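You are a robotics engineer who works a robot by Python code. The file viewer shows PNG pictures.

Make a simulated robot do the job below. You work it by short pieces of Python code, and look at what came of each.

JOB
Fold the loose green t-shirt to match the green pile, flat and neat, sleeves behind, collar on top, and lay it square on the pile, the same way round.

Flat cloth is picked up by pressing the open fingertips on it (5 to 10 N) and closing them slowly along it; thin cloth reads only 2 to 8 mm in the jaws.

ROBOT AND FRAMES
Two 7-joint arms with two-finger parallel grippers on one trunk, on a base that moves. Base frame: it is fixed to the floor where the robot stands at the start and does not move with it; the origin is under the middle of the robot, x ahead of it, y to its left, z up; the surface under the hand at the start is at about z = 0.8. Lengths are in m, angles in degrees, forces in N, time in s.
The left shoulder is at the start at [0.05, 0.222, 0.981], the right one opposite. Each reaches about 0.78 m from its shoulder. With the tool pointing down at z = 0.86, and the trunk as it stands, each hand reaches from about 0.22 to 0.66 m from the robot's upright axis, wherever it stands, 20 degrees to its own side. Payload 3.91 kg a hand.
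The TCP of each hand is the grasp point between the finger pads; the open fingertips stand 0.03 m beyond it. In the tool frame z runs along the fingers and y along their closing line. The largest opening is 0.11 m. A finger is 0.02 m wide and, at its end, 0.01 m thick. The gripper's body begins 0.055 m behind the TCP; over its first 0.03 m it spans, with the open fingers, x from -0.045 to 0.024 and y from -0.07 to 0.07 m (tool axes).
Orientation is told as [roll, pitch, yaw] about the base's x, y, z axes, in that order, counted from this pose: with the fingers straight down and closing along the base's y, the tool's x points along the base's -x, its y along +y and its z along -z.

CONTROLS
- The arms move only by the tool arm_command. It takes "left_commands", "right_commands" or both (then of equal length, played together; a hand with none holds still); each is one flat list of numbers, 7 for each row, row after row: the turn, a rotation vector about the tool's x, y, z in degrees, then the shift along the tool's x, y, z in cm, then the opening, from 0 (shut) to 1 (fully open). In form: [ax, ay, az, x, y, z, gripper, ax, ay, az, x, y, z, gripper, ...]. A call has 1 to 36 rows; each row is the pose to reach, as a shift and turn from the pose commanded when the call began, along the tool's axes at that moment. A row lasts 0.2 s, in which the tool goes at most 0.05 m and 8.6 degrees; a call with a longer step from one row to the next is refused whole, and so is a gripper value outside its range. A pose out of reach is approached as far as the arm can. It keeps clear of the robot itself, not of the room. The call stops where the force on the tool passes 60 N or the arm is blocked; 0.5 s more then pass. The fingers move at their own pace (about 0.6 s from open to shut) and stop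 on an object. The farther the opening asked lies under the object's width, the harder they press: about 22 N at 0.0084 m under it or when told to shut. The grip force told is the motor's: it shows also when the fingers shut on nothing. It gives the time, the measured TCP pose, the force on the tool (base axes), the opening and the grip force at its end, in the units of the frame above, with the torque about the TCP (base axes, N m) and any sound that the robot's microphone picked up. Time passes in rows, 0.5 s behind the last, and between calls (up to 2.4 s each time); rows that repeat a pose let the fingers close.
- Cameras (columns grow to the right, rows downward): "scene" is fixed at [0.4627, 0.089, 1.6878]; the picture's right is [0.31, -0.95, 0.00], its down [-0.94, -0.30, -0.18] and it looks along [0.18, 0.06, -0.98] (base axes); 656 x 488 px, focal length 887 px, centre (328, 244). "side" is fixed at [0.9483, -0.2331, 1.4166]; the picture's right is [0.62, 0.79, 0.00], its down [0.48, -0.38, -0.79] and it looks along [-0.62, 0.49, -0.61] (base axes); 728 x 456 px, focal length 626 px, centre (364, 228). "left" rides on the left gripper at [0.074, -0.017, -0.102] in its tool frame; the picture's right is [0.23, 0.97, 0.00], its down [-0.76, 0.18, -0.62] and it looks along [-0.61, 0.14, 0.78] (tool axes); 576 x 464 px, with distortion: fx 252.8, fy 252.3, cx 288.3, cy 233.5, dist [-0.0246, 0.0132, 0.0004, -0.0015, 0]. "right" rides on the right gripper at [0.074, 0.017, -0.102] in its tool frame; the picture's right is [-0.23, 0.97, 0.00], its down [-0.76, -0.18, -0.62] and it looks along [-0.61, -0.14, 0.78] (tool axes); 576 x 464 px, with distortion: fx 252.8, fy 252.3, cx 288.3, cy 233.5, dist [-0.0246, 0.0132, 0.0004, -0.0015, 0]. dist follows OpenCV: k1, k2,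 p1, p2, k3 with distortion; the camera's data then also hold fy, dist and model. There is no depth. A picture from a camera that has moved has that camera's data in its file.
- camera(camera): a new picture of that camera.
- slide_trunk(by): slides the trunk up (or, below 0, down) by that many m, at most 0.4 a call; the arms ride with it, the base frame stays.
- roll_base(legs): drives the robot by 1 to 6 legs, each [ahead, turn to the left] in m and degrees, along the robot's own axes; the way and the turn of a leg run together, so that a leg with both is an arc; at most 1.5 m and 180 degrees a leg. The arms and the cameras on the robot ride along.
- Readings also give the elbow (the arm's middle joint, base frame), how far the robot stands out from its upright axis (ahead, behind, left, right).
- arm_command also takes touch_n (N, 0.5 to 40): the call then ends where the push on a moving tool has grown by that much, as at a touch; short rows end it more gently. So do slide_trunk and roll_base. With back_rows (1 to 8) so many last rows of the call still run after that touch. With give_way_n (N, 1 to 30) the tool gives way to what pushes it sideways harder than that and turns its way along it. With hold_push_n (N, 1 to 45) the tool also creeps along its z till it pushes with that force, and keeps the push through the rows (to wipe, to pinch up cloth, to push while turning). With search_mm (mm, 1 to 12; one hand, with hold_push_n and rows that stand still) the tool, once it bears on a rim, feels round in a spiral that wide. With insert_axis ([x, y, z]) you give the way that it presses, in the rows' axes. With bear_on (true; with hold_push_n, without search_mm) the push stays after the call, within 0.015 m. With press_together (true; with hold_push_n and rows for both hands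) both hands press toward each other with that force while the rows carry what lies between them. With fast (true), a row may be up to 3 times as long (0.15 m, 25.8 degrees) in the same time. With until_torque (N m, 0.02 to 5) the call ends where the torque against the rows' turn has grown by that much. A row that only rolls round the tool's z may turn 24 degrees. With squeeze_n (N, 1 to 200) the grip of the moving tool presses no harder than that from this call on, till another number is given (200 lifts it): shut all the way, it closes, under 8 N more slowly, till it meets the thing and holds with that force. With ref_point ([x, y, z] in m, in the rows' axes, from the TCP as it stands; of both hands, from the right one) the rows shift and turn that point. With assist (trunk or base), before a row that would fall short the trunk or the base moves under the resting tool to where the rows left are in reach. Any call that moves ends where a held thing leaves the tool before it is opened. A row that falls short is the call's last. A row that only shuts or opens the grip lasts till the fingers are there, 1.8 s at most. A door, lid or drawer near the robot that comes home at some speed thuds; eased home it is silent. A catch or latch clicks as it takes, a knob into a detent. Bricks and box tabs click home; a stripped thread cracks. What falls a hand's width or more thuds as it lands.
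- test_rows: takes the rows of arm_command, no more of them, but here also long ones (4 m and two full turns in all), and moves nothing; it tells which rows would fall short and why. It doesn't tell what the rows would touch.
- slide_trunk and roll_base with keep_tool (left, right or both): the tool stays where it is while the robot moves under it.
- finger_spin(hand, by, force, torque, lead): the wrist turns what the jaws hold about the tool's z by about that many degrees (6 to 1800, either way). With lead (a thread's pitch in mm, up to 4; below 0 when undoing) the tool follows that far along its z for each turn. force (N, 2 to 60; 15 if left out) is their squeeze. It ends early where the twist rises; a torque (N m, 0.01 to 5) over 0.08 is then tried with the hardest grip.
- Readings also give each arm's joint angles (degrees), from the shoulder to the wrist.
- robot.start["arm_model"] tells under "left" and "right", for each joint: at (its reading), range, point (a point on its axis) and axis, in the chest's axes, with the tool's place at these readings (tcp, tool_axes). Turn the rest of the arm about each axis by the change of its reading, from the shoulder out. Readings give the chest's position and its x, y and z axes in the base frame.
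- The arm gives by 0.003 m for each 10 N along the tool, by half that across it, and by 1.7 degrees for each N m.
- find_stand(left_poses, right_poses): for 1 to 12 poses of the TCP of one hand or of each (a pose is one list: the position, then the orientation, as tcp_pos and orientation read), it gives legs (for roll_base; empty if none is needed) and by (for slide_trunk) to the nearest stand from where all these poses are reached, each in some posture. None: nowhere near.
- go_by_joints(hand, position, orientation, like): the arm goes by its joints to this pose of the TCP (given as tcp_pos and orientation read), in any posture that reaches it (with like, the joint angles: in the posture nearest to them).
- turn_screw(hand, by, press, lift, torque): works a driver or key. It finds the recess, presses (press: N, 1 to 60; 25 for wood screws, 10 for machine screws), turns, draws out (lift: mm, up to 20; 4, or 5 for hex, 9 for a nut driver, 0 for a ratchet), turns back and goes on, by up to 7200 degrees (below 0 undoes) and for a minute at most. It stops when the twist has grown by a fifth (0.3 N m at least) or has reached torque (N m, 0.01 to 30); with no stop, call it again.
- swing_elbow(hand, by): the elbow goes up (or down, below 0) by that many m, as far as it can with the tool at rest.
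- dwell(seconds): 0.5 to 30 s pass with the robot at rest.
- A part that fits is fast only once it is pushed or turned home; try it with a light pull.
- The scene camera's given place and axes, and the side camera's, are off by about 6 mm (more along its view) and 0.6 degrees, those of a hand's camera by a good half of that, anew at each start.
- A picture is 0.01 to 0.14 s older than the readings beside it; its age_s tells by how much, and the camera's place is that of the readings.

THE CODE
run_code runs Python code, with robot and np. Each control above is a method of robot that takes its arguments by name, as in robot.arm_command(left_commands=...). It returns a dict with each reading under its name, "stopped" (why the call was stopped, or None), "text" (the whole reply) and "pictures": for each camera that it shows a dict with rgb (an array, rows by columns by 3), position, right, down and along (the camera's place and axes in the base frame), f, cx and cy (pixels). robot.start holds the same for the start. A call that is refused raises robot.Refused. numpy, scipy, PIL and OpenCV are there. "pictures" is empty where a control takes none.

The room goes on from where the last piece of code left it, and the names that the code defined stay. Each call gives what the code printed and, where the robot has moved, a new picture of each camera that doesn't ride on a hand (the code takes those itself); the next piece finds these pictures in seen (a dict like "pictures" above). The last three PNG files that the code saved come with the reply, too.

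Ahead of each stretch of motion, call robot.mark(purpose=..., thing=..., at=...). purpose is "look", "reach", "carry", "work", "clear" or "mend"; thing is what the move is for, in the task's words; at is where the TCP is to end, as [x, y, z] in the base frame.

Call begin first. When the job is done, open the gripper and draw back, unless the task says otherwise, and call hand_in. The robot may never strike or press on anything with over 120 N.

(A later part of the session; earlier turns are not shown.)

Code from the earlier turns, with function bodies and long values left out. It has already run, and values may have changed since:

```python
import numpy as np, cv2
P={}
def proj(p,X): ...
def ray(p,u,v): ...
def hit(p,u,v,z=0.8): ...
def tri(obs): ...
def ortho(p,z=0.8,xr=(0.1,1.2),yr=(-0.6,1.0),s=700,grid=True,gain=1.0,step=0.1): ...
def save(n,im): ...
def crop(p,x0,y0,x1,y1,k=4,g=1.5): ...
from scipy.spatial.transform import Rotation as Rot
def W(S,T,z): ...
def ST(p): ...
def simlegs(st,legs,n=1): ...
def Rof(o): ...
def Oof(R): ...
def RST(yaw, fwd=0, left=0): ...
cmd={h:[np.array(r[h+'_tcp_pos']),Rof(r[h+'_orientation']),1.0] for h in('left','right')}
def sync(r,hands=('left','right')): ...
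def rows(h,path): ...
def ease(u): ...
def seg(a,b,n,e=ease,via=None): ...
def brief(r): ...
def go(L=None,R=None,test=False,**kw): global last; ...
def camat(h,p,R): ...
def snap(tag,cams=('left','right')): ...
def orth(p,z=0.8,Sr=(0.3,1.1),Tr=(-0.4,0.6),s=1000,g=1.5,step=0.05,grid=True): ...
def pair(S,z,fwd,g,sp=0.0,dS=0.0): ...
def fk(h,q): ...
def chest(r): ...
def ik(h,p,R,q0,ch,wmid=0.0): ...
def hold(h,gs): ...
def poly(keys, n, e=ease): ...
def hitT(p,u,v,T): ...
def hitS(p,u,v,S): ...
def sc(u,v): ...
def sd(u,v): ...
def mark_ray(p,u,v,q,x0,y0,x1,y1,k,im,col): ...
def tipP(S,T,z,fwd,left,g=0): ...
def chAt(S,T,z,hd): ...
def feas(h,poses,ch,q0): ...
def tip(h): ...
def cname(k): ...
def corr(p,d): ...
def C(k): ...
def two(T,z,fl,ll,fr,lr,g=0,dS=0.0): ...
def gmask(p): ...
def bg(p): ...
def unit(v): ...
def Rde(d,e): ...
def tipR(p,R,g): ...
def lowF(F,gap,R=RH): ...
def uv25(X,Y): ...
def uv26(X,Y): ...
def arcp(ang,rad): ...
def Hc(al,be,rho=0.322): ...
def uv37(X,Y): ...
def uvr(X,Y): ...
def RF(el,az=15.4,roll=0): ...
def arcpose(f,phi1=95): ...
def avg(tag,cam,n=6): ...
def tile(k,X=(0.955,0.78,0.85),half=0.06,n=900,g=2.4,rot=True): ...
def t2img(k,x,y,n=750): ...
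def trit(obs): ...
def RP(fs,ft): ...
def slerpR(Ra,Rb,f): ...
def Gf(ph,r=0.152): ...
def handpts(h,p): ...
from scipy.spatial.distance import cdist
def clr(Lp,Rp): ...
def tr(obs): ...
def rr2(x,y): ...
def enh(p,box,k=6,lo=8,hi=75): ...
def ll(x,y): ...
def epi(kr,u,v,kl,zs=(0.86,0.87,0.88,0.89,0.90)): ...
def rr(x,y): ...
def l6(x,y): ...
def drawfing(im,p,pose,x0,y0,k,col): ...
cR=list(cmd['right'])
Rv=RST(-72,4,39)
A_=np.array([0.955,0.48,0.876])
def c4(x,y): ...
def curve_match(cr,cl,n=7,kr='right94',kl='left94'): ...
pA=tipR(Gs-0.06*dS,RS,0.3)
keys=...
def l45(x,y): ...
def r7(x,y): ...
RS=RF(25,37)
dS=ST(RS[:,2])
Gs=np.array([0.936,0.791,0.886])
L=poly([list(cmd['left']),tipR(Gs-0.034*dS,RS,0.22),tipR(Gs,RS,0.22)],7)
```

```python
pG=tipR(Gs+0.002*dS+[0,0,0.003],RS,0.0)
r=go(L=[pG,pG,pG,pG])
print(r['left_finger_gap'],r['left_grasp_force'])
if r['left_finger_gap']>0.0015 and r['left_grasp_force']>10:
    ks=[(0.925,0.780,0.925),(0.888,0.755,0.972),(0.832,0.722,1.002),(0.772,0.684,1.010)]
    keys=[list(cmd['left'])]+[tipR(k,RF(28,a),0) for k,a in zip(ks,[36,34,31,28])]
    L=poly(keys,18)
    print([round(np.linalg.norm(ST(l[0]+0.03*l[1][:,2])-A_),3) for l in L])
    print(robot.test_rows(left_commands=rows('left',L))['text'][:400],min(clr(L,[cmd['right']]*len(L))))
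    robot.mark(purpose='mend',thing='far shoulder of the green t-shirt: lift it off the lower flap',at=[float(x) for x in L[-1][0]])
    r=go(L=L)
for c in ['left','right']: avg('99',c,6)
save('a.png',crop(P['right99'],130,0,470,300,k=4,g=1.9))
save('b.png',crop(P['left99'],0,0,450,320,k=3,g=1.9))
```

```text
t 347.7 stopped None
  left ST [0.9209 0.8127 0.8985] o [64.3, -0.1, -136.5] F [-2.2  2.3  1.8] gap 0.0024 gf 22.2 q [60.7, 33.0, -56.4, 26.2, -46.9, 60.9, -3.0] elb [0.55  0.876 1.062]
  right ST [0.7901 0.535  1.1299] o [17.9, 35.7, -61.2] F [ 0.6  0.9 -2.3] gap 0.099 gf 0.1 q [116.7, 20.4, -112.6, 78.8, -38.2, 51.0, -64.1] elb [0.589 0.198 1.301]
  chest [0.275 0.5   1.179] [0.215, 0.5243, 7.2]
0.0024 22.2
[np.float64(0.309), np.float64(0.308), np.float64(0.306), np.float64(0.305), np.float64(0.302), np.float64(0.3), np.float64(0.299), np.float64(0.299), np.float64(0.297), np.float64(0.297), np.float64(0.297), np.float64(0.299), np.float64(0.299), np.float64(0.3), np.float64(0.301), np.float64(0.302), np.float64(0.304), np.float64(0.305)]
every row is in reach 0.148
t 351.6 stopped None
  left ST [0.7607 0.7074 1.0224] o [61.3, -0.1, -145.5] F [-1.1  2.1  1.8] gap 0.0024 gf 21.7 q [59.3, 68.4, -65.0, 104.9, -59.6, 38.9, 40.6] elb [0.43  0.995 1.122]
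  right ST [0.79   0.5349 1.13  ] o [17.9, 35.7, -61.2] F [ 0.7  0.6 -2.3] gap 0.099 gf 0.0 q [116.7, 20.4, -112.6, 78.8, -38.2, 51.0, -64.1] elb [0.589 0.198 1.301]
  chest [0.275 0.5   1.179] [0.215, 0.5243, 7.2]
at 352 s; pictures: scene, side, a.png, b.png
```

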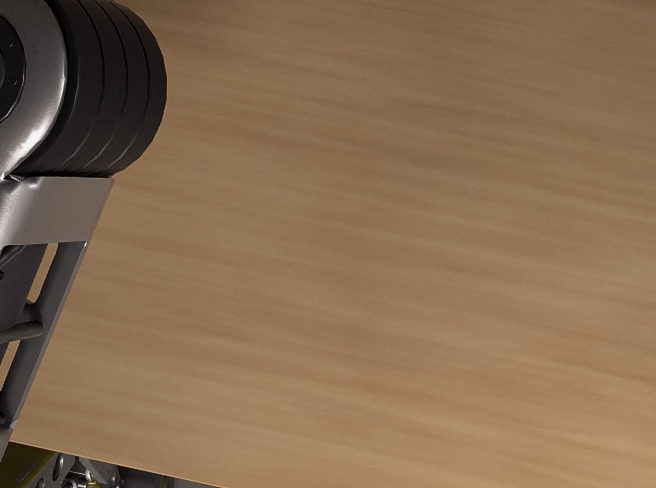

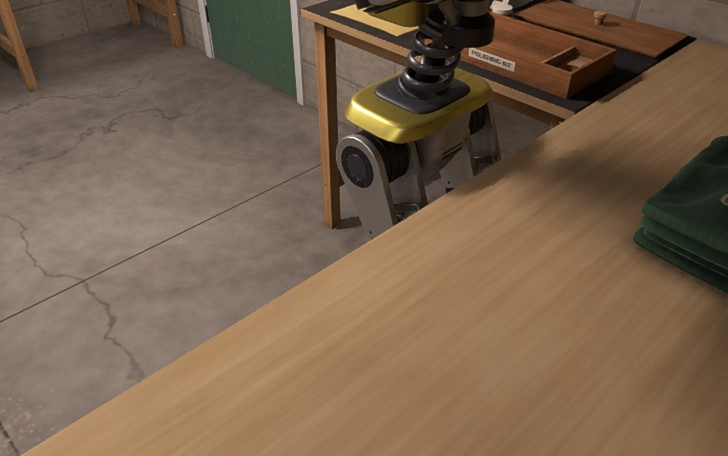

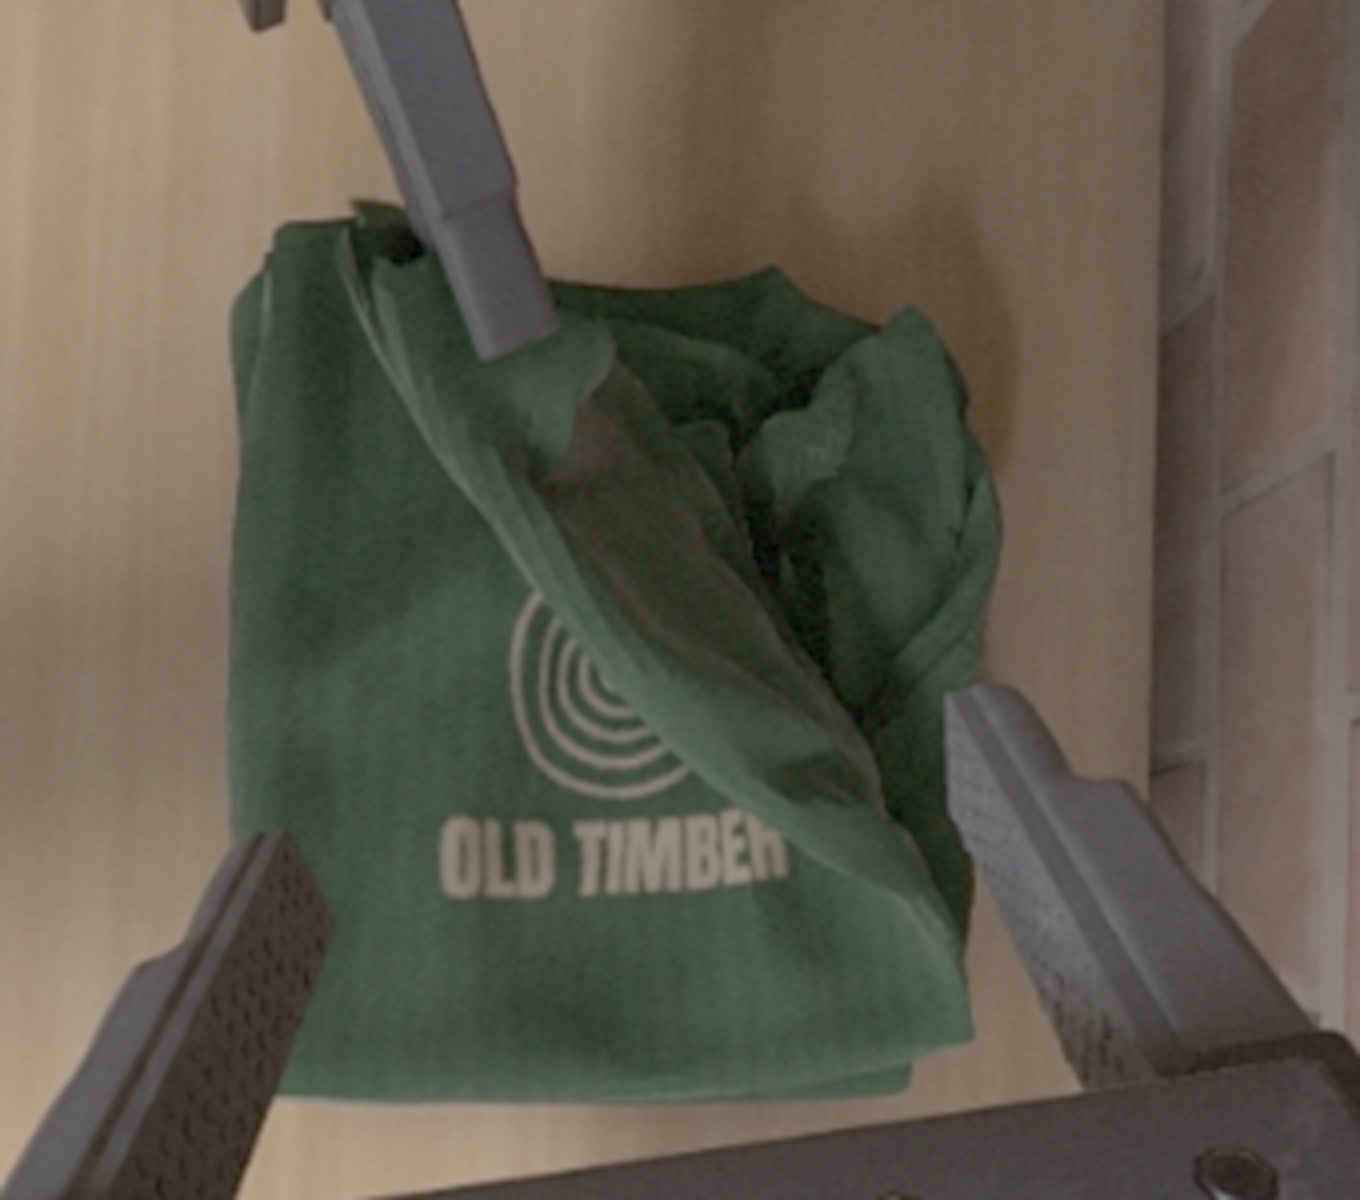

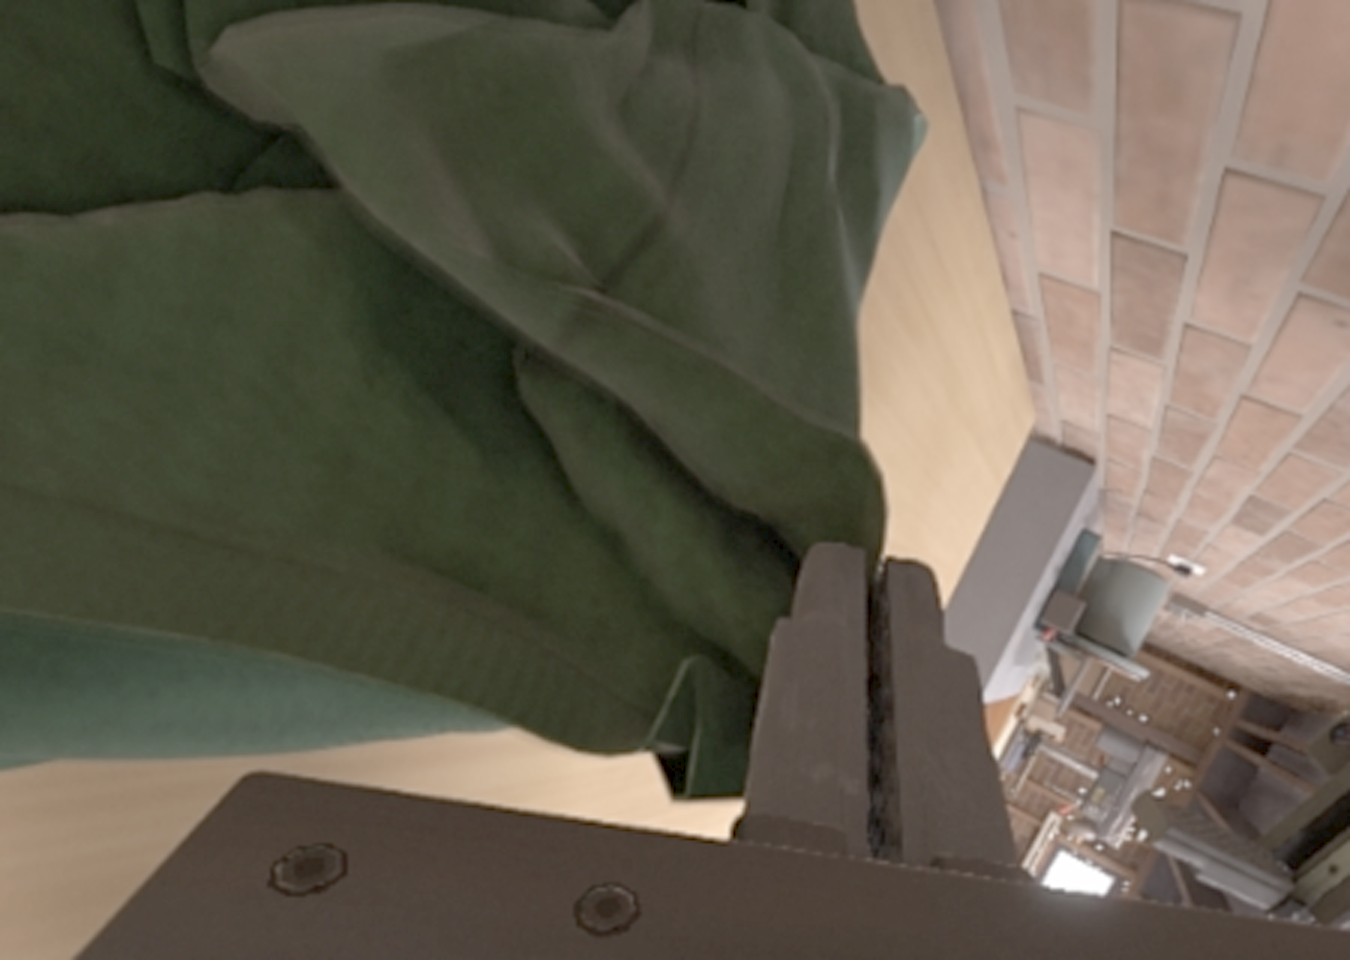

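```python
def cm(cr,cl,n,kr,kl,zs):
    cr=np.array(cr,float); cl=np.array(cl,float)
    def res(c,m):
        d=np.r_[0,np.cumsum(np.linalg.norm(np.diff(c,axis=0),axis=1))]; u=np.linspace(0,d[-1],m)
        return np.stack([np.interp(u,d,c[:,0]),np.interp(u,d,c[:,1])],1)
    A=res(cr,n); B=res(cl,300); out=[]
    for u,v in A:
        X=np.array([hit(P[kr],u,v,z) for z in zs]); q=proj(P[kl],X)
        D=cdist(q,B); i,j=np.unravel_index(D.argmin(),D.shape)
        print(np.round(ST(X[i]),3), round(D.min(),1)); out.append(ST(X[i]))
    return np.array(out)
sil=[(x/3,y/3) for x,y in [(880,570),(886,510),(875,465),(860,430),(858,320),(880,230),(925,125)]]
zs=np.arange(0.87,1.03,0.0005)
print('crest');a=cm([c4(*p) for p in [(470,400),(500,480),(550,570),(610,650),(690,730),(780,815)]],sil,8,'right99','left99',zs)
print('outer');b=cm([c4(*p) for p in [(610,350),(580,420),(560,460)]],sil,3,'right99','left99',zs)
im=crop(P['right99'],200,50,380,230,k=7,g=2.0)
pR=[cR[0],cR[1],0.35]
drawfing(im,P['right99'],pR,200,50,7,(255,0,0))
im2=crop(P['left99'],150,60,360,260,k=6.3,g=2.0); drawfing(im2,P['left99'],pR,150,60,6.3,(255,0,0))
save('a.png',im); save('b.png',im2)
```

```text
crest
[0.759 0.665 1.003] 28.4
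[0.766 0.651 0.997] 16.4
[0.775 0.636 0.992] 2.9
[0.786 0.623 0.985] 0.3
[0.8   0.611 0.972] 0.2
[0.819 0.601 0.953] 0.1
[0.839 0.589 0.938] 0.1
[0.861 0.574 0.925] 0.1
outer
[0.794 0.683 0.999] 0.1
[0.788 0.669 0.999] 0.3
[0.782 0.655 0.997] 0.2
at 352 s; pictures: a.png, b.png
```

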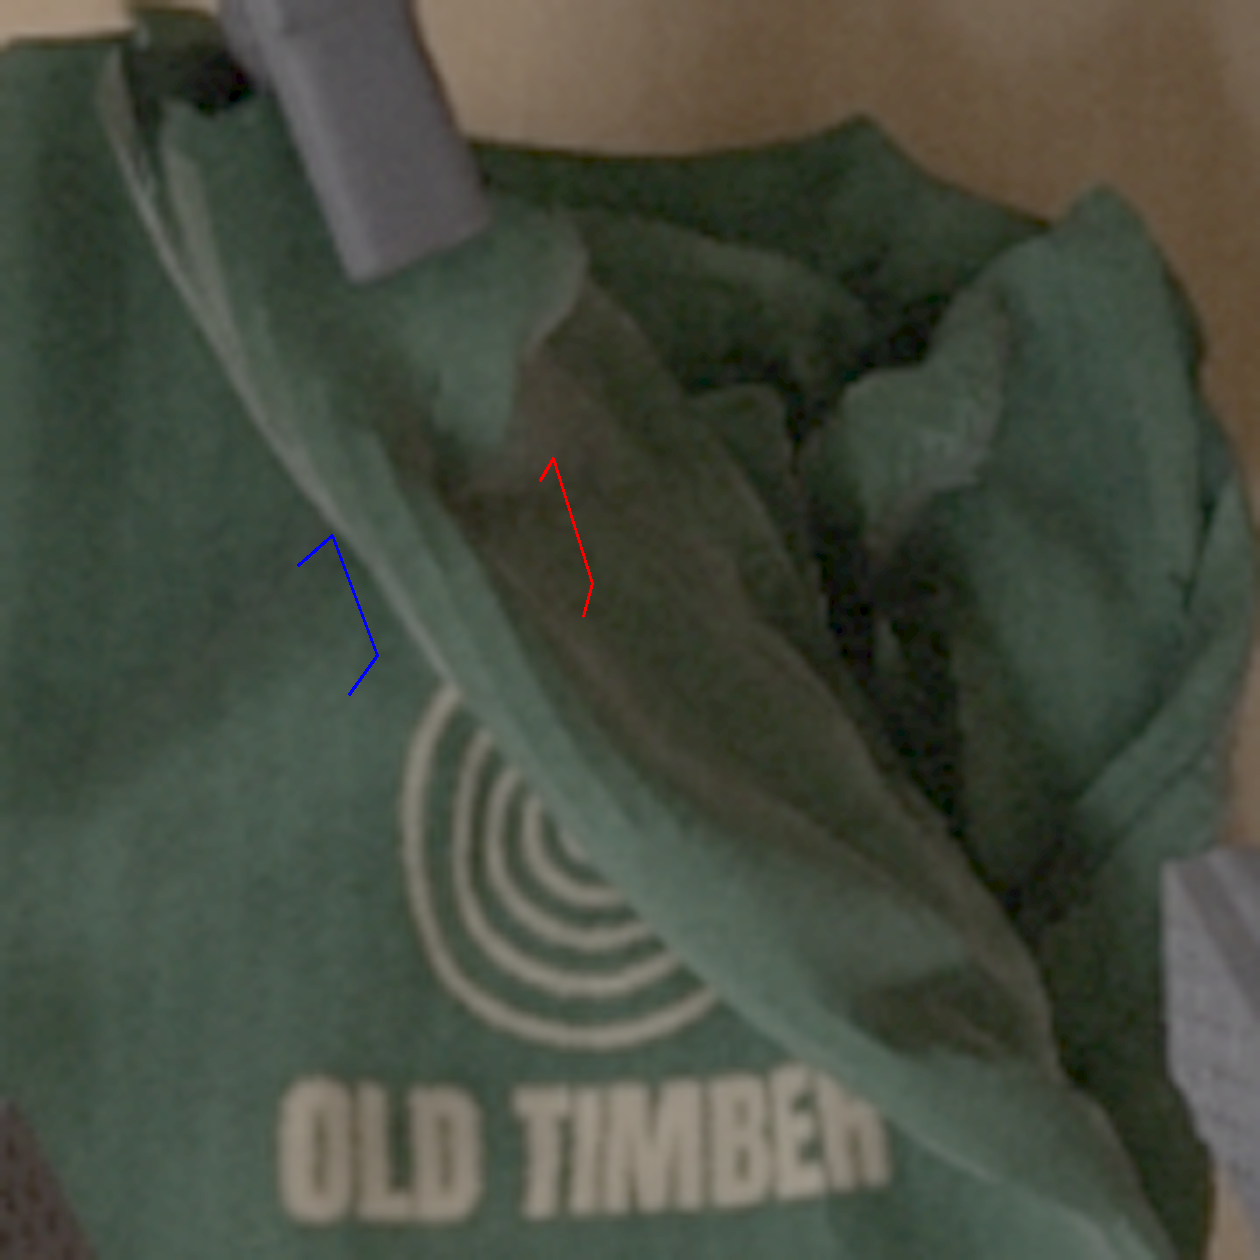

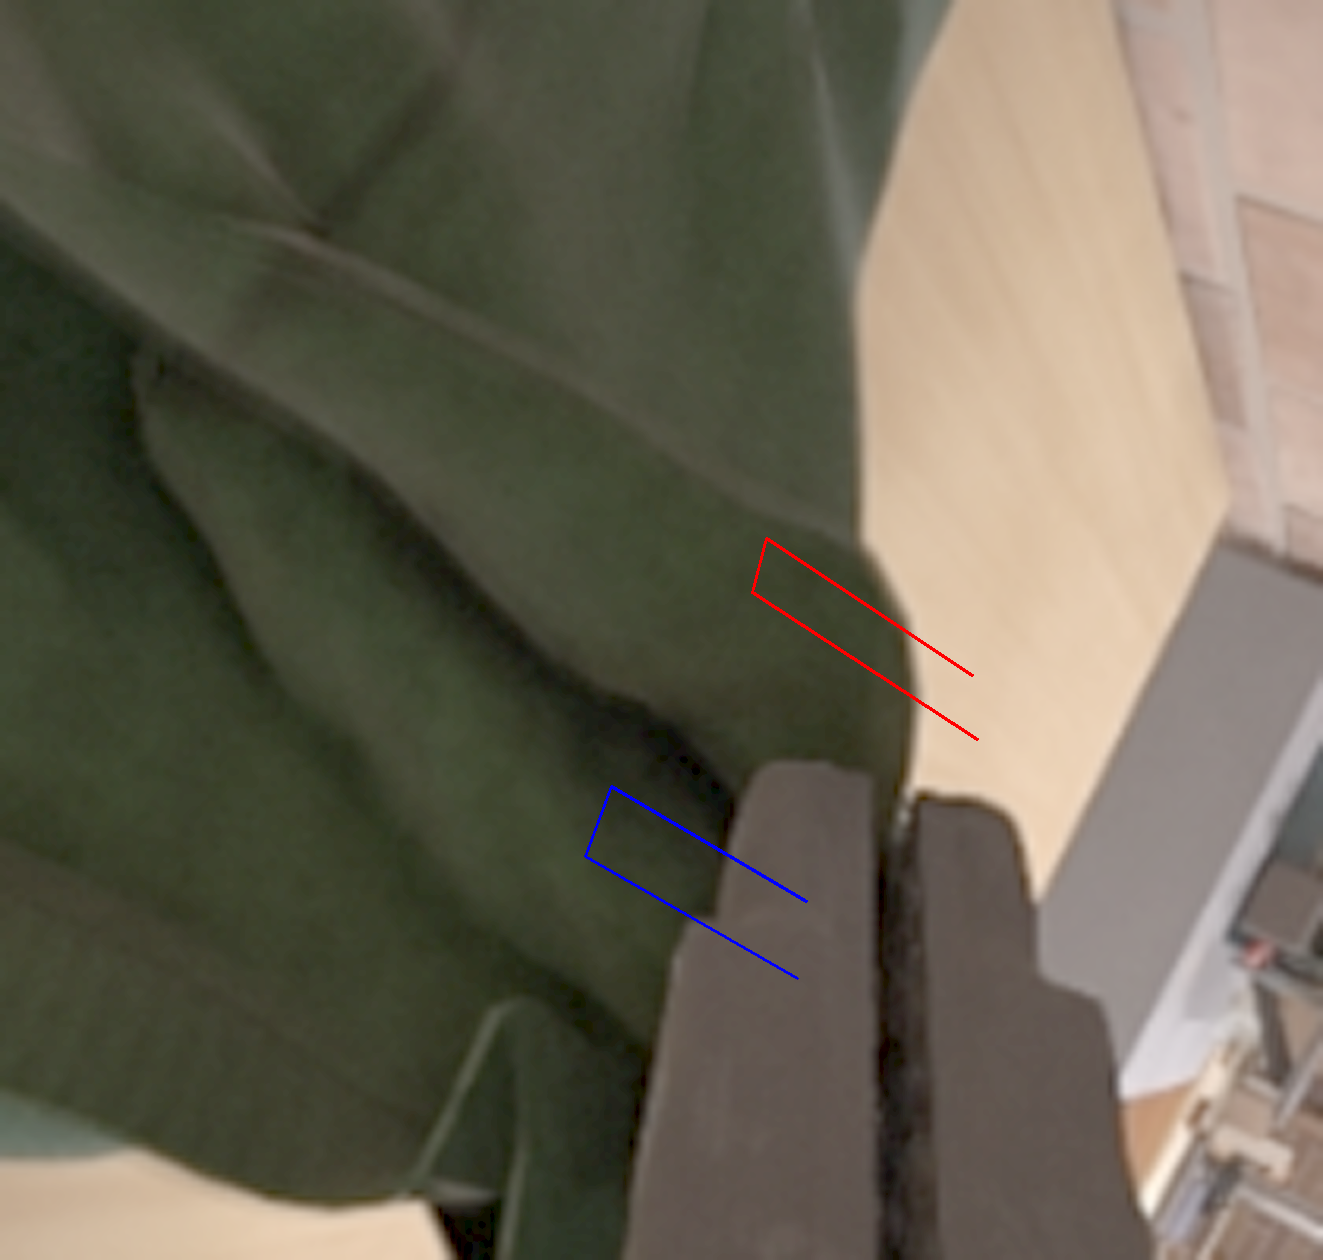

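```python
pR=[cR[0]+W(0,0,0.002),cR[1],0.42]
o2=[pR[0]-0.05*cR[1][:,2],cR[1],0.45]
Rp=poly([list(cmd['right']),[W(0.776,0.57,1.08),slerpR(cR[1],Rv,0.4),0.6],o2,pR],12)
cl_=clr([cmd['left']]*len(Rp),Rp); print(cl_)
print(robot.test_rows(right_commands=rows('right',Rp))['text'][:200])
if min(cl_)>0.022:
    robot.mark(purpose='mend',thing='top layer of the green t-shirt: hold its side fold up',at=[float(x) for x in pR[0]])
    r=go(R=Rp)
    for c in ['left','right']: avg('100',c,6)
    save('a.png',crop(P['right100'],120,0,500,320,k=3.5,g=1.9))
    save('b.png',crop(P['left100'],100,40,450,320,k=3,g=1.9))
```

```text
[0.14, 0.13, 0.118, 0.104, 0.09, 0.073, 0.057, 0.043, 0.039, 0.038, 0.038, 0.035]
every row is in reach
t 355.2 stopped None
  left ST [0.7607 0.7071 1.0223] o [61.4, -0.2, -145.5] F [-1.3  1.9  1.9] gap 0.0024 gf 21.7 q [59.2, 68.4, -65.0, 104.9, -59.5, 38.9, 40.5] elb [0.43  0.995 1.122]
  right ST [0.7758 0.6364 0.9927] o [18.9, 26.6, -58.5] F [ 1.3  1.2 -0.3] gap 0.0469 gf 0.0 q [107.2, -1.1, -122.0, 71.6, -47.6, 36.4, -56.9] elb [0.616 0.306 1.258]
  chest [0.275 0.501 1.18 ] [0.215, 0.5243, 7.2]
at 355 s; pictures: scene, side, a.png, b.png
```

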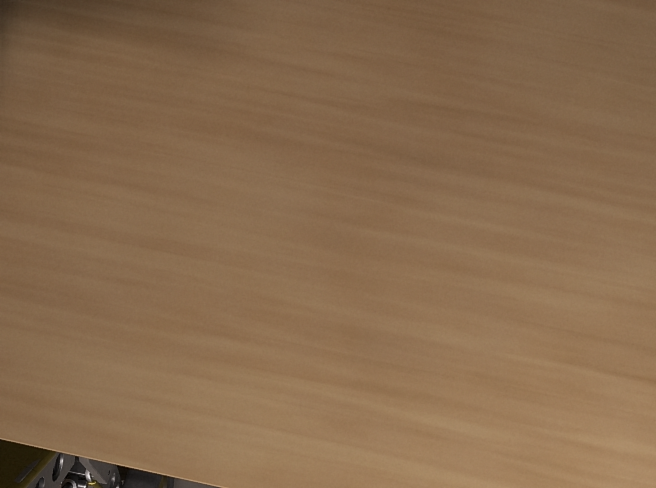

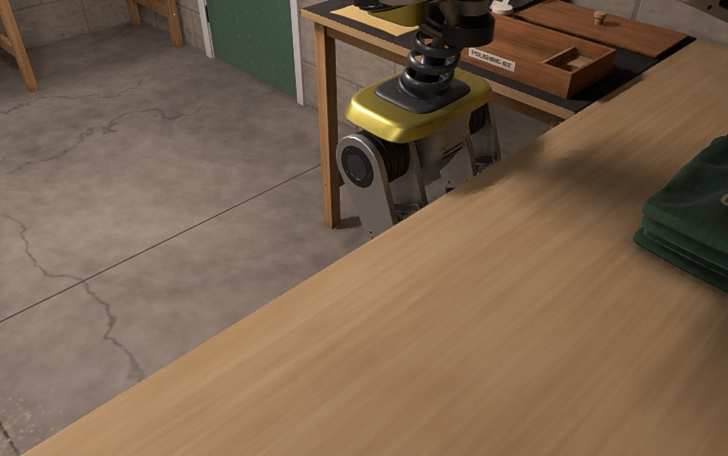

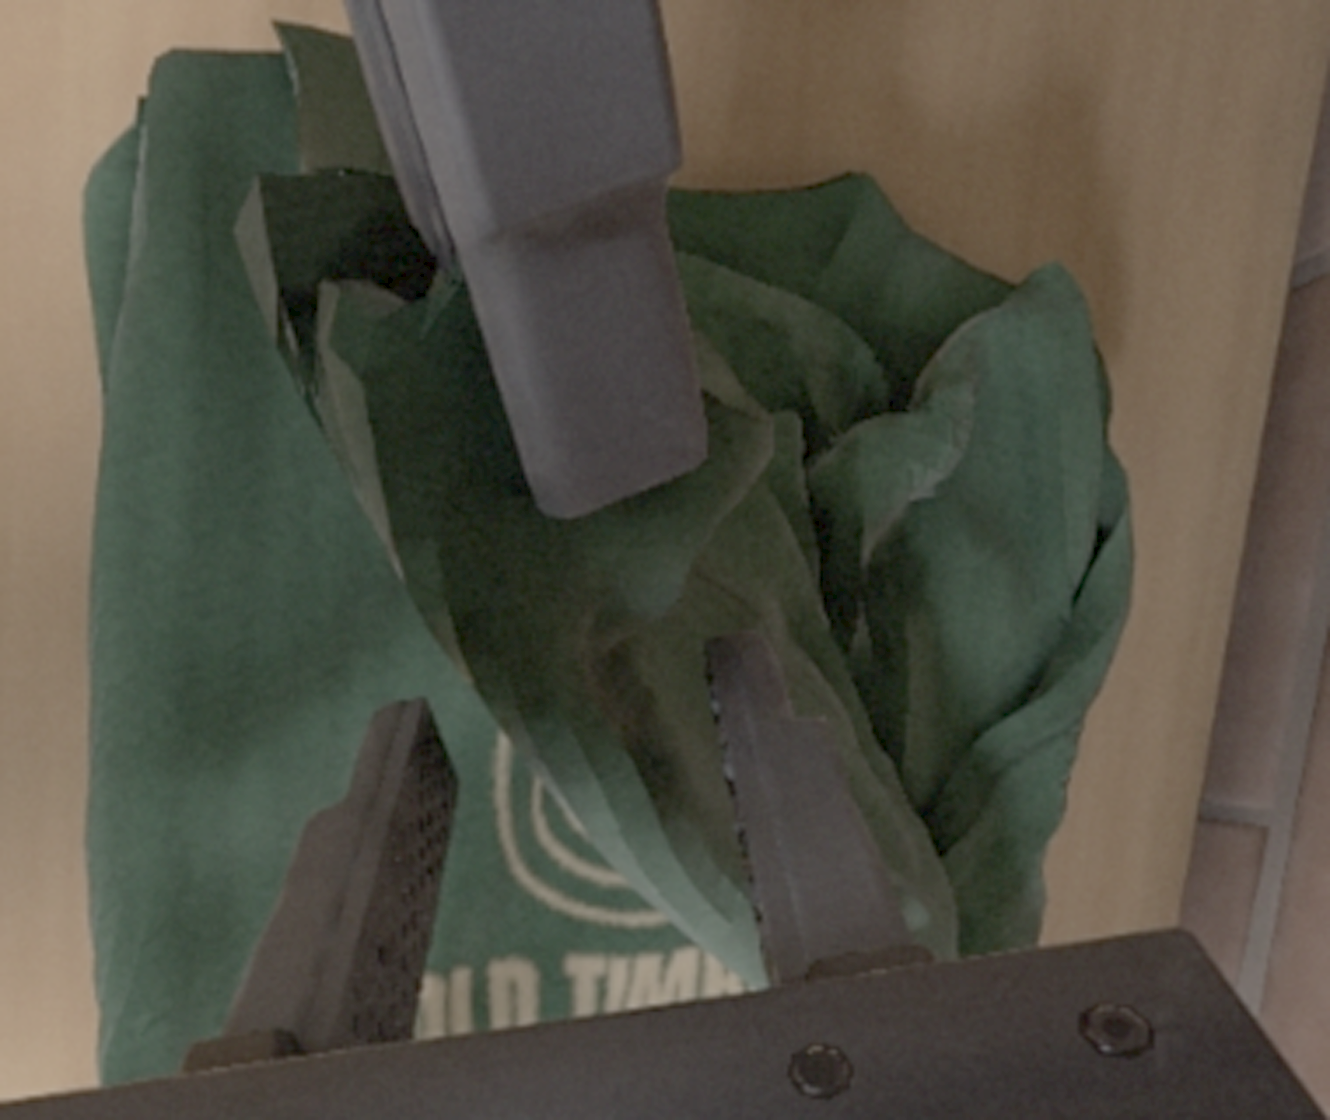

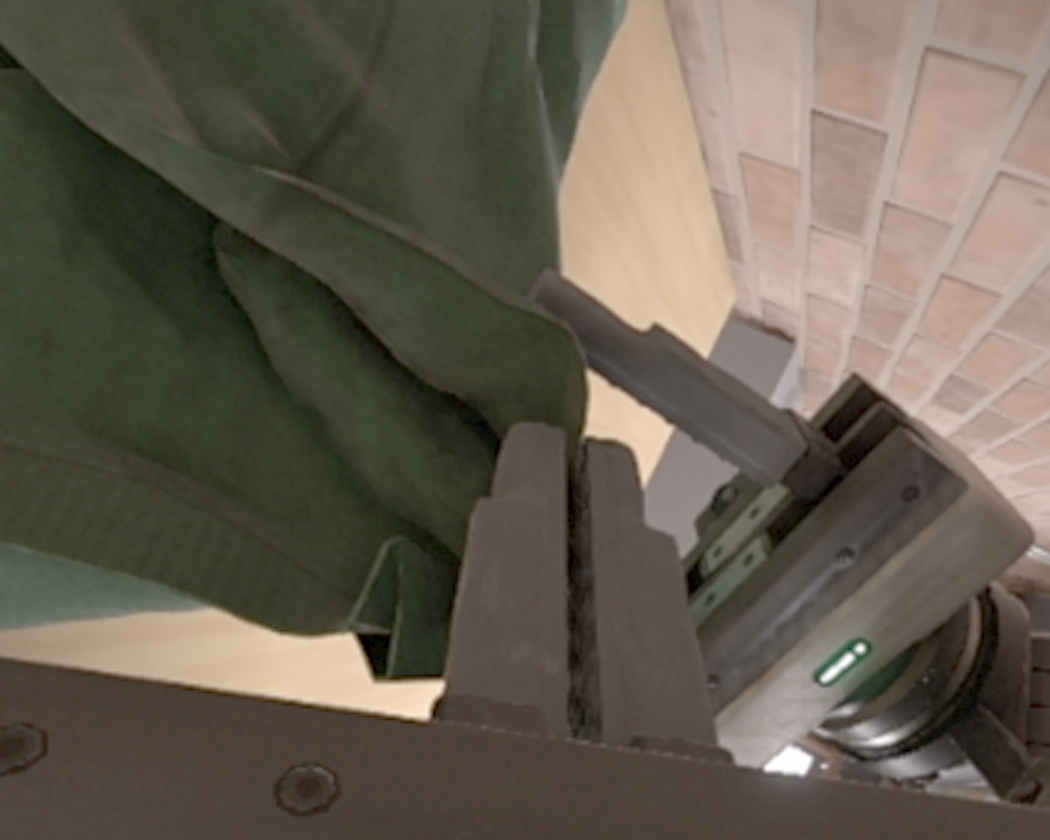

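```python
pRc=[pR[0],pR[1],0.0]
r=go(R=[pRc,pRc,pRc,pRc])
print(r['right_finger_gap'],r['right_grasp_force'])
RK=RF(22,37); dK=ST(RK[:,2]); Gk=np.array([0.938,0.79,0.862])
pA=tipR(Gk-0.06*dK+[0,0,0.004],RK,0.24)
c0=list(cmd['left']); t0=tip('left'); d0=ST(c0[1][:,2])
p1=tipR(t0+[0,0,0.003],c0[1],0.2)
L=[p1,p1]+poly([p1,tipR(t0-0.04*d0,c0[1],0.24),tipR((0.78,0.79,1.015),RF(27,31),0.24),tipR((0.86,0.85,0.94),RF(24,35),0.24),pA],17)
print(robot.test_rows(left_commands=rows('left',L))['text'][:300],min(clr(L,[cmd['right']]*len(L))))
if r['right_finger_gap']>0.002 and r['right_grasp_force']>10:
    robot.mark(purpose='mend',thing='lower far flap of the green t-shirt: take its hem',at=[float(x) for x in tipR(Gk,RK,0)[0]])
    r=go(L=L)
for c in ['left','right']: avg('101',c,8)
save('a.png',crop(P['right101'],120,0,500,320,k=3.5,g=1.9))
save('b.png',enh(P['left101'],(100,40,420,280),5,5,100))
```

```text
t 356.6 stopped None
  left ST [0.7607 0.7069 1.0225] o [61.4, -0.2, -145.5] F [-1.2  1.6  1.8] gap 0.0024 gf 21.7 q [59.2, 68.3, -65.0, 104.9, -59.5, 38.9, 40.5] elb [0.43  0.995 1.122]
  right ST [0.7758 0.6363 0.9925] o [18.9, 26.6, -58.5] F [ 1.1  1.2 -0.1] gap 0.0038 gf 21.8 q [107.2, -1.1, -122.0, 71.6, -47.6, 36.4, -56.9] elb [0.616 0.306 1.257]
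  chest [0.275 0.5   1.18 ] [0.215, 0.5243, 7.2]
0.0038 21.8
every row is in reach 0.035
t 360.8 stopped None
  left ST [0.8874 0.8576 0.8986] o [67.4, -0.1, -136.8] F [-1.4  2.6  1.4] gap 0.0276 gf 0.1 q [56.1, 40.7, -55.6, 31.3, -40.0, 64.0, -7.2] elb [0.521 0.909 1.058]
  right ST [0.7758 0.6364 0.9926] o [18.9, 26.6, -58.5] F [ 1.1  1.1 -0.3] gap 0.0038 gf 22.1 q [107.2, -1.1, -122.0, 71.6, -47.6, 36.4, -56.9] elb [0.616 0.306 1.257]
  chest [0.275 0.5   1.18 ] [0.215, 0.5243, 7.3]
at 361 s; pictures: scene, side, a.png, b.png
```

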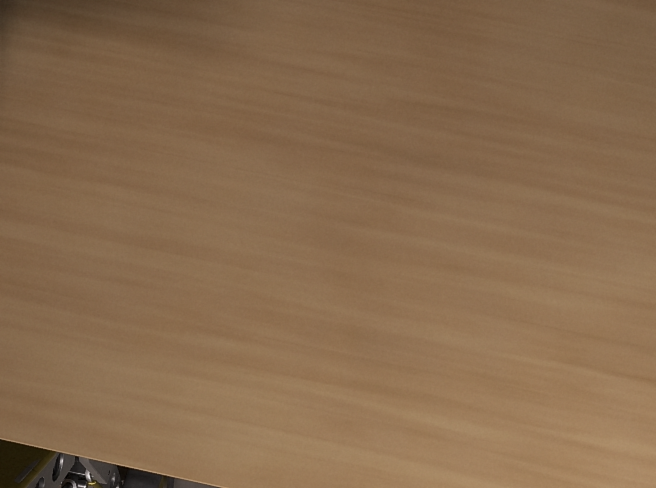

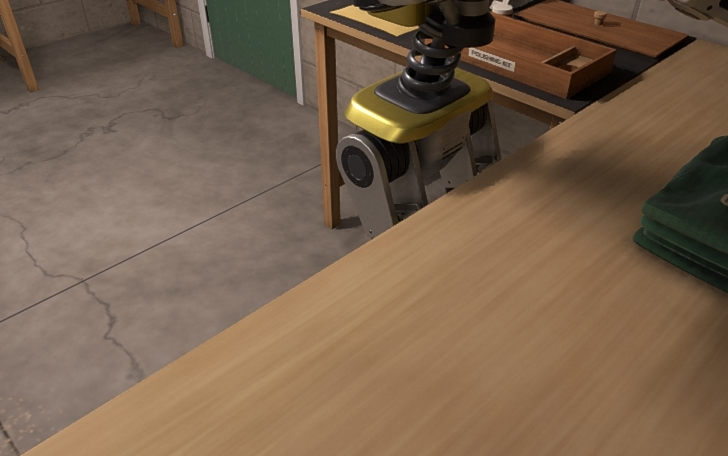

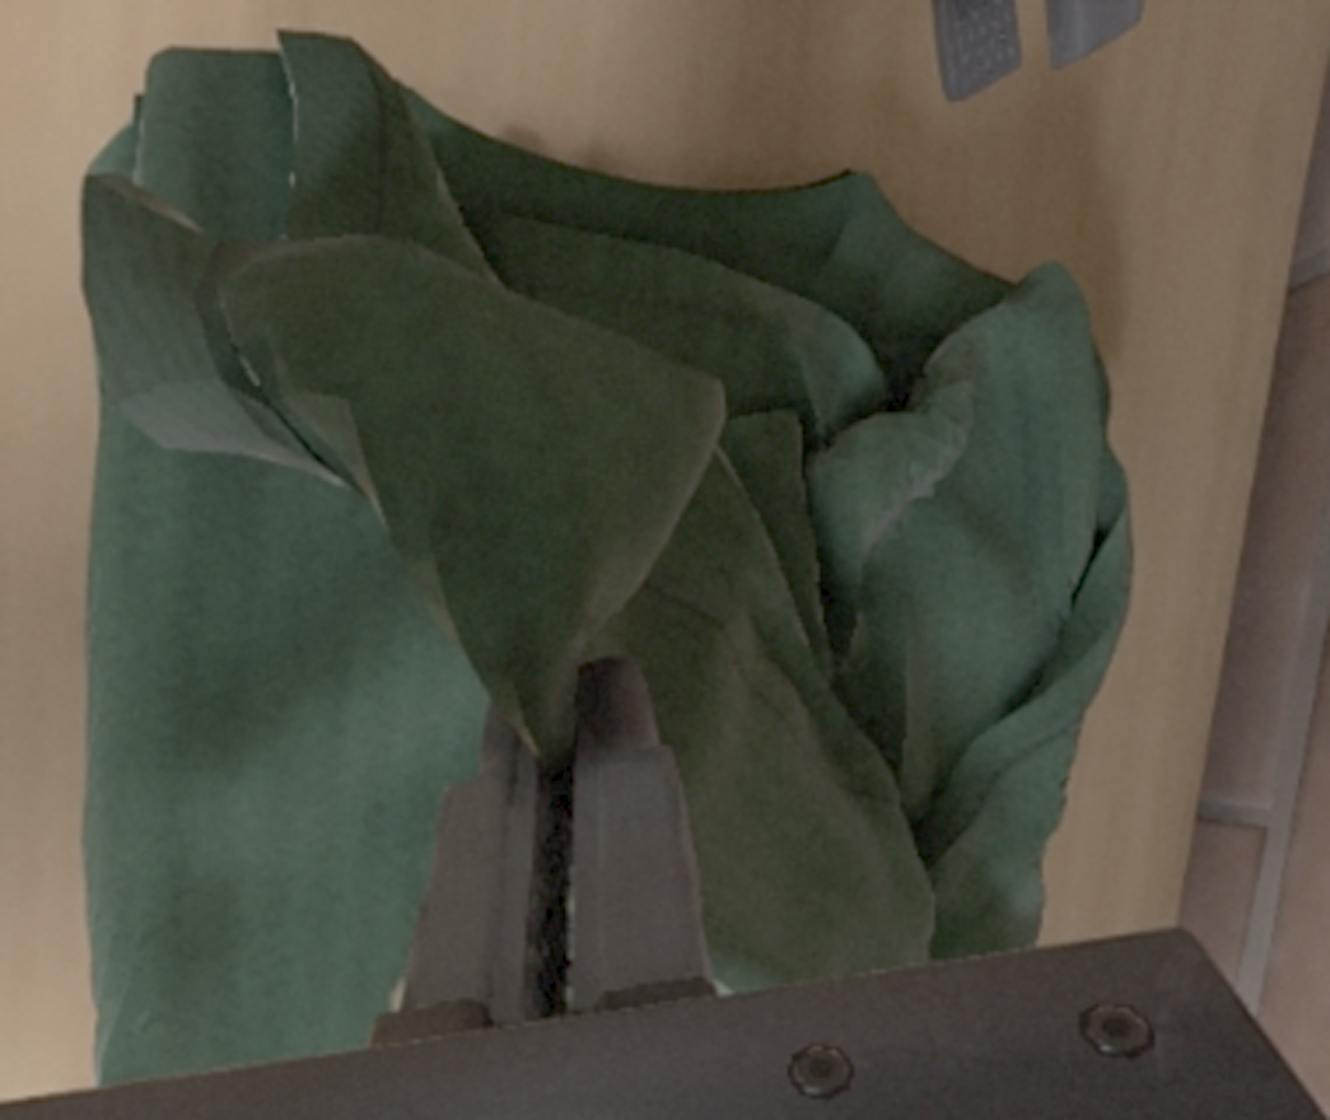

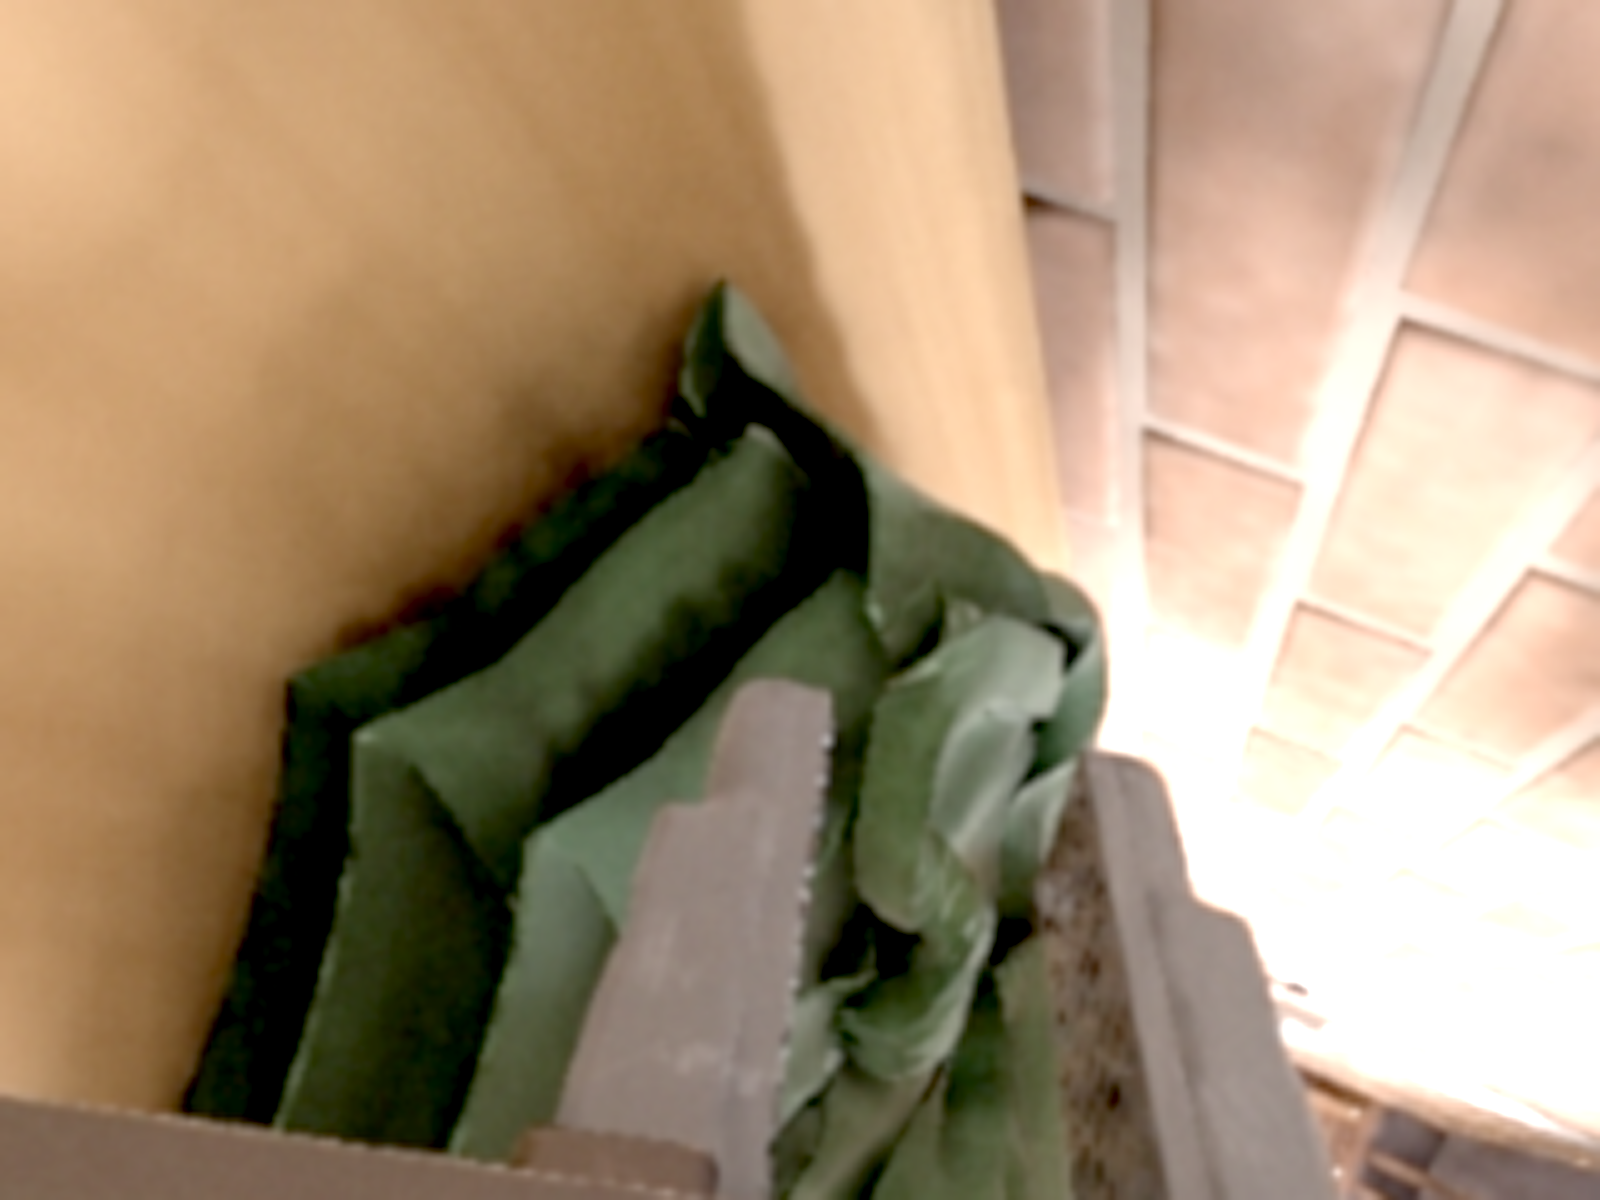

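```python
im=enh(P['left101'],(215,80,335,270),8,3,90)
imr=enh(P['right101'],(340,55,455,245),8,3,90)
pts=[(1050,263),(1015,287),(970,320),(925,365),(905,412),(972,385),(965,455),(860,425),(815,462),(1085,300),(1105,400),(885,385)]
for i,(x,y) in enumerate(pts):
    u,v=120+x/3.5,y/3.5
    c=(int((u-340)*8),int((v-55)*8)); cv2.circle(imr,c,4,(255,0,0),-1); cv2.putText(imr,str(i),(c[0]+5,c[1]),0,0.7,(0,0,255),2)
    prev=None
    for z,_,q in epi('right101',u,v,'left101',zs=np.arange(0.84,0.901,0.01)):
        c=(int((q[0]-215)*8),int((q[1]-80)*8))
        cv2.circle(im,c,4,(255,0,0) if abs(z-0.87)>1e-3 else (255,255,255),-1)
        if prev: cv2.line(im,prev,c,(255,100,100),1)
        prev=c
    cv2.putText(im,str(i),(c[0]+5,c[1]),0,0.7,(0,0,255),2)
    print(i,np.round(ST(hit(P['right101'],u,v,0.87)),3))
save('a.png',np.hstack([im,imr]))
```

```text
0 [0.923 0.789 0.87 ]
1 [0.913 0.781 0.87 ]
2 [0.899 0.77  0.87 ]
3 [0.887 0.755 0.87 ]
4 [0.882 0.741 0.87 ]
5 [0.903 0.752 0.87 ]
6 [0.903 0.732 0.87 ]
7 [0.869 0.735 0.87 ]
8 [0.856 0.723 0.87 ]
9 [0.936 0.781 0.87 ]
10 [0.948 0.754 0.87 ]
11 [0.875 0.748 0.87 ]
at 361 s; pictures: a.png
```

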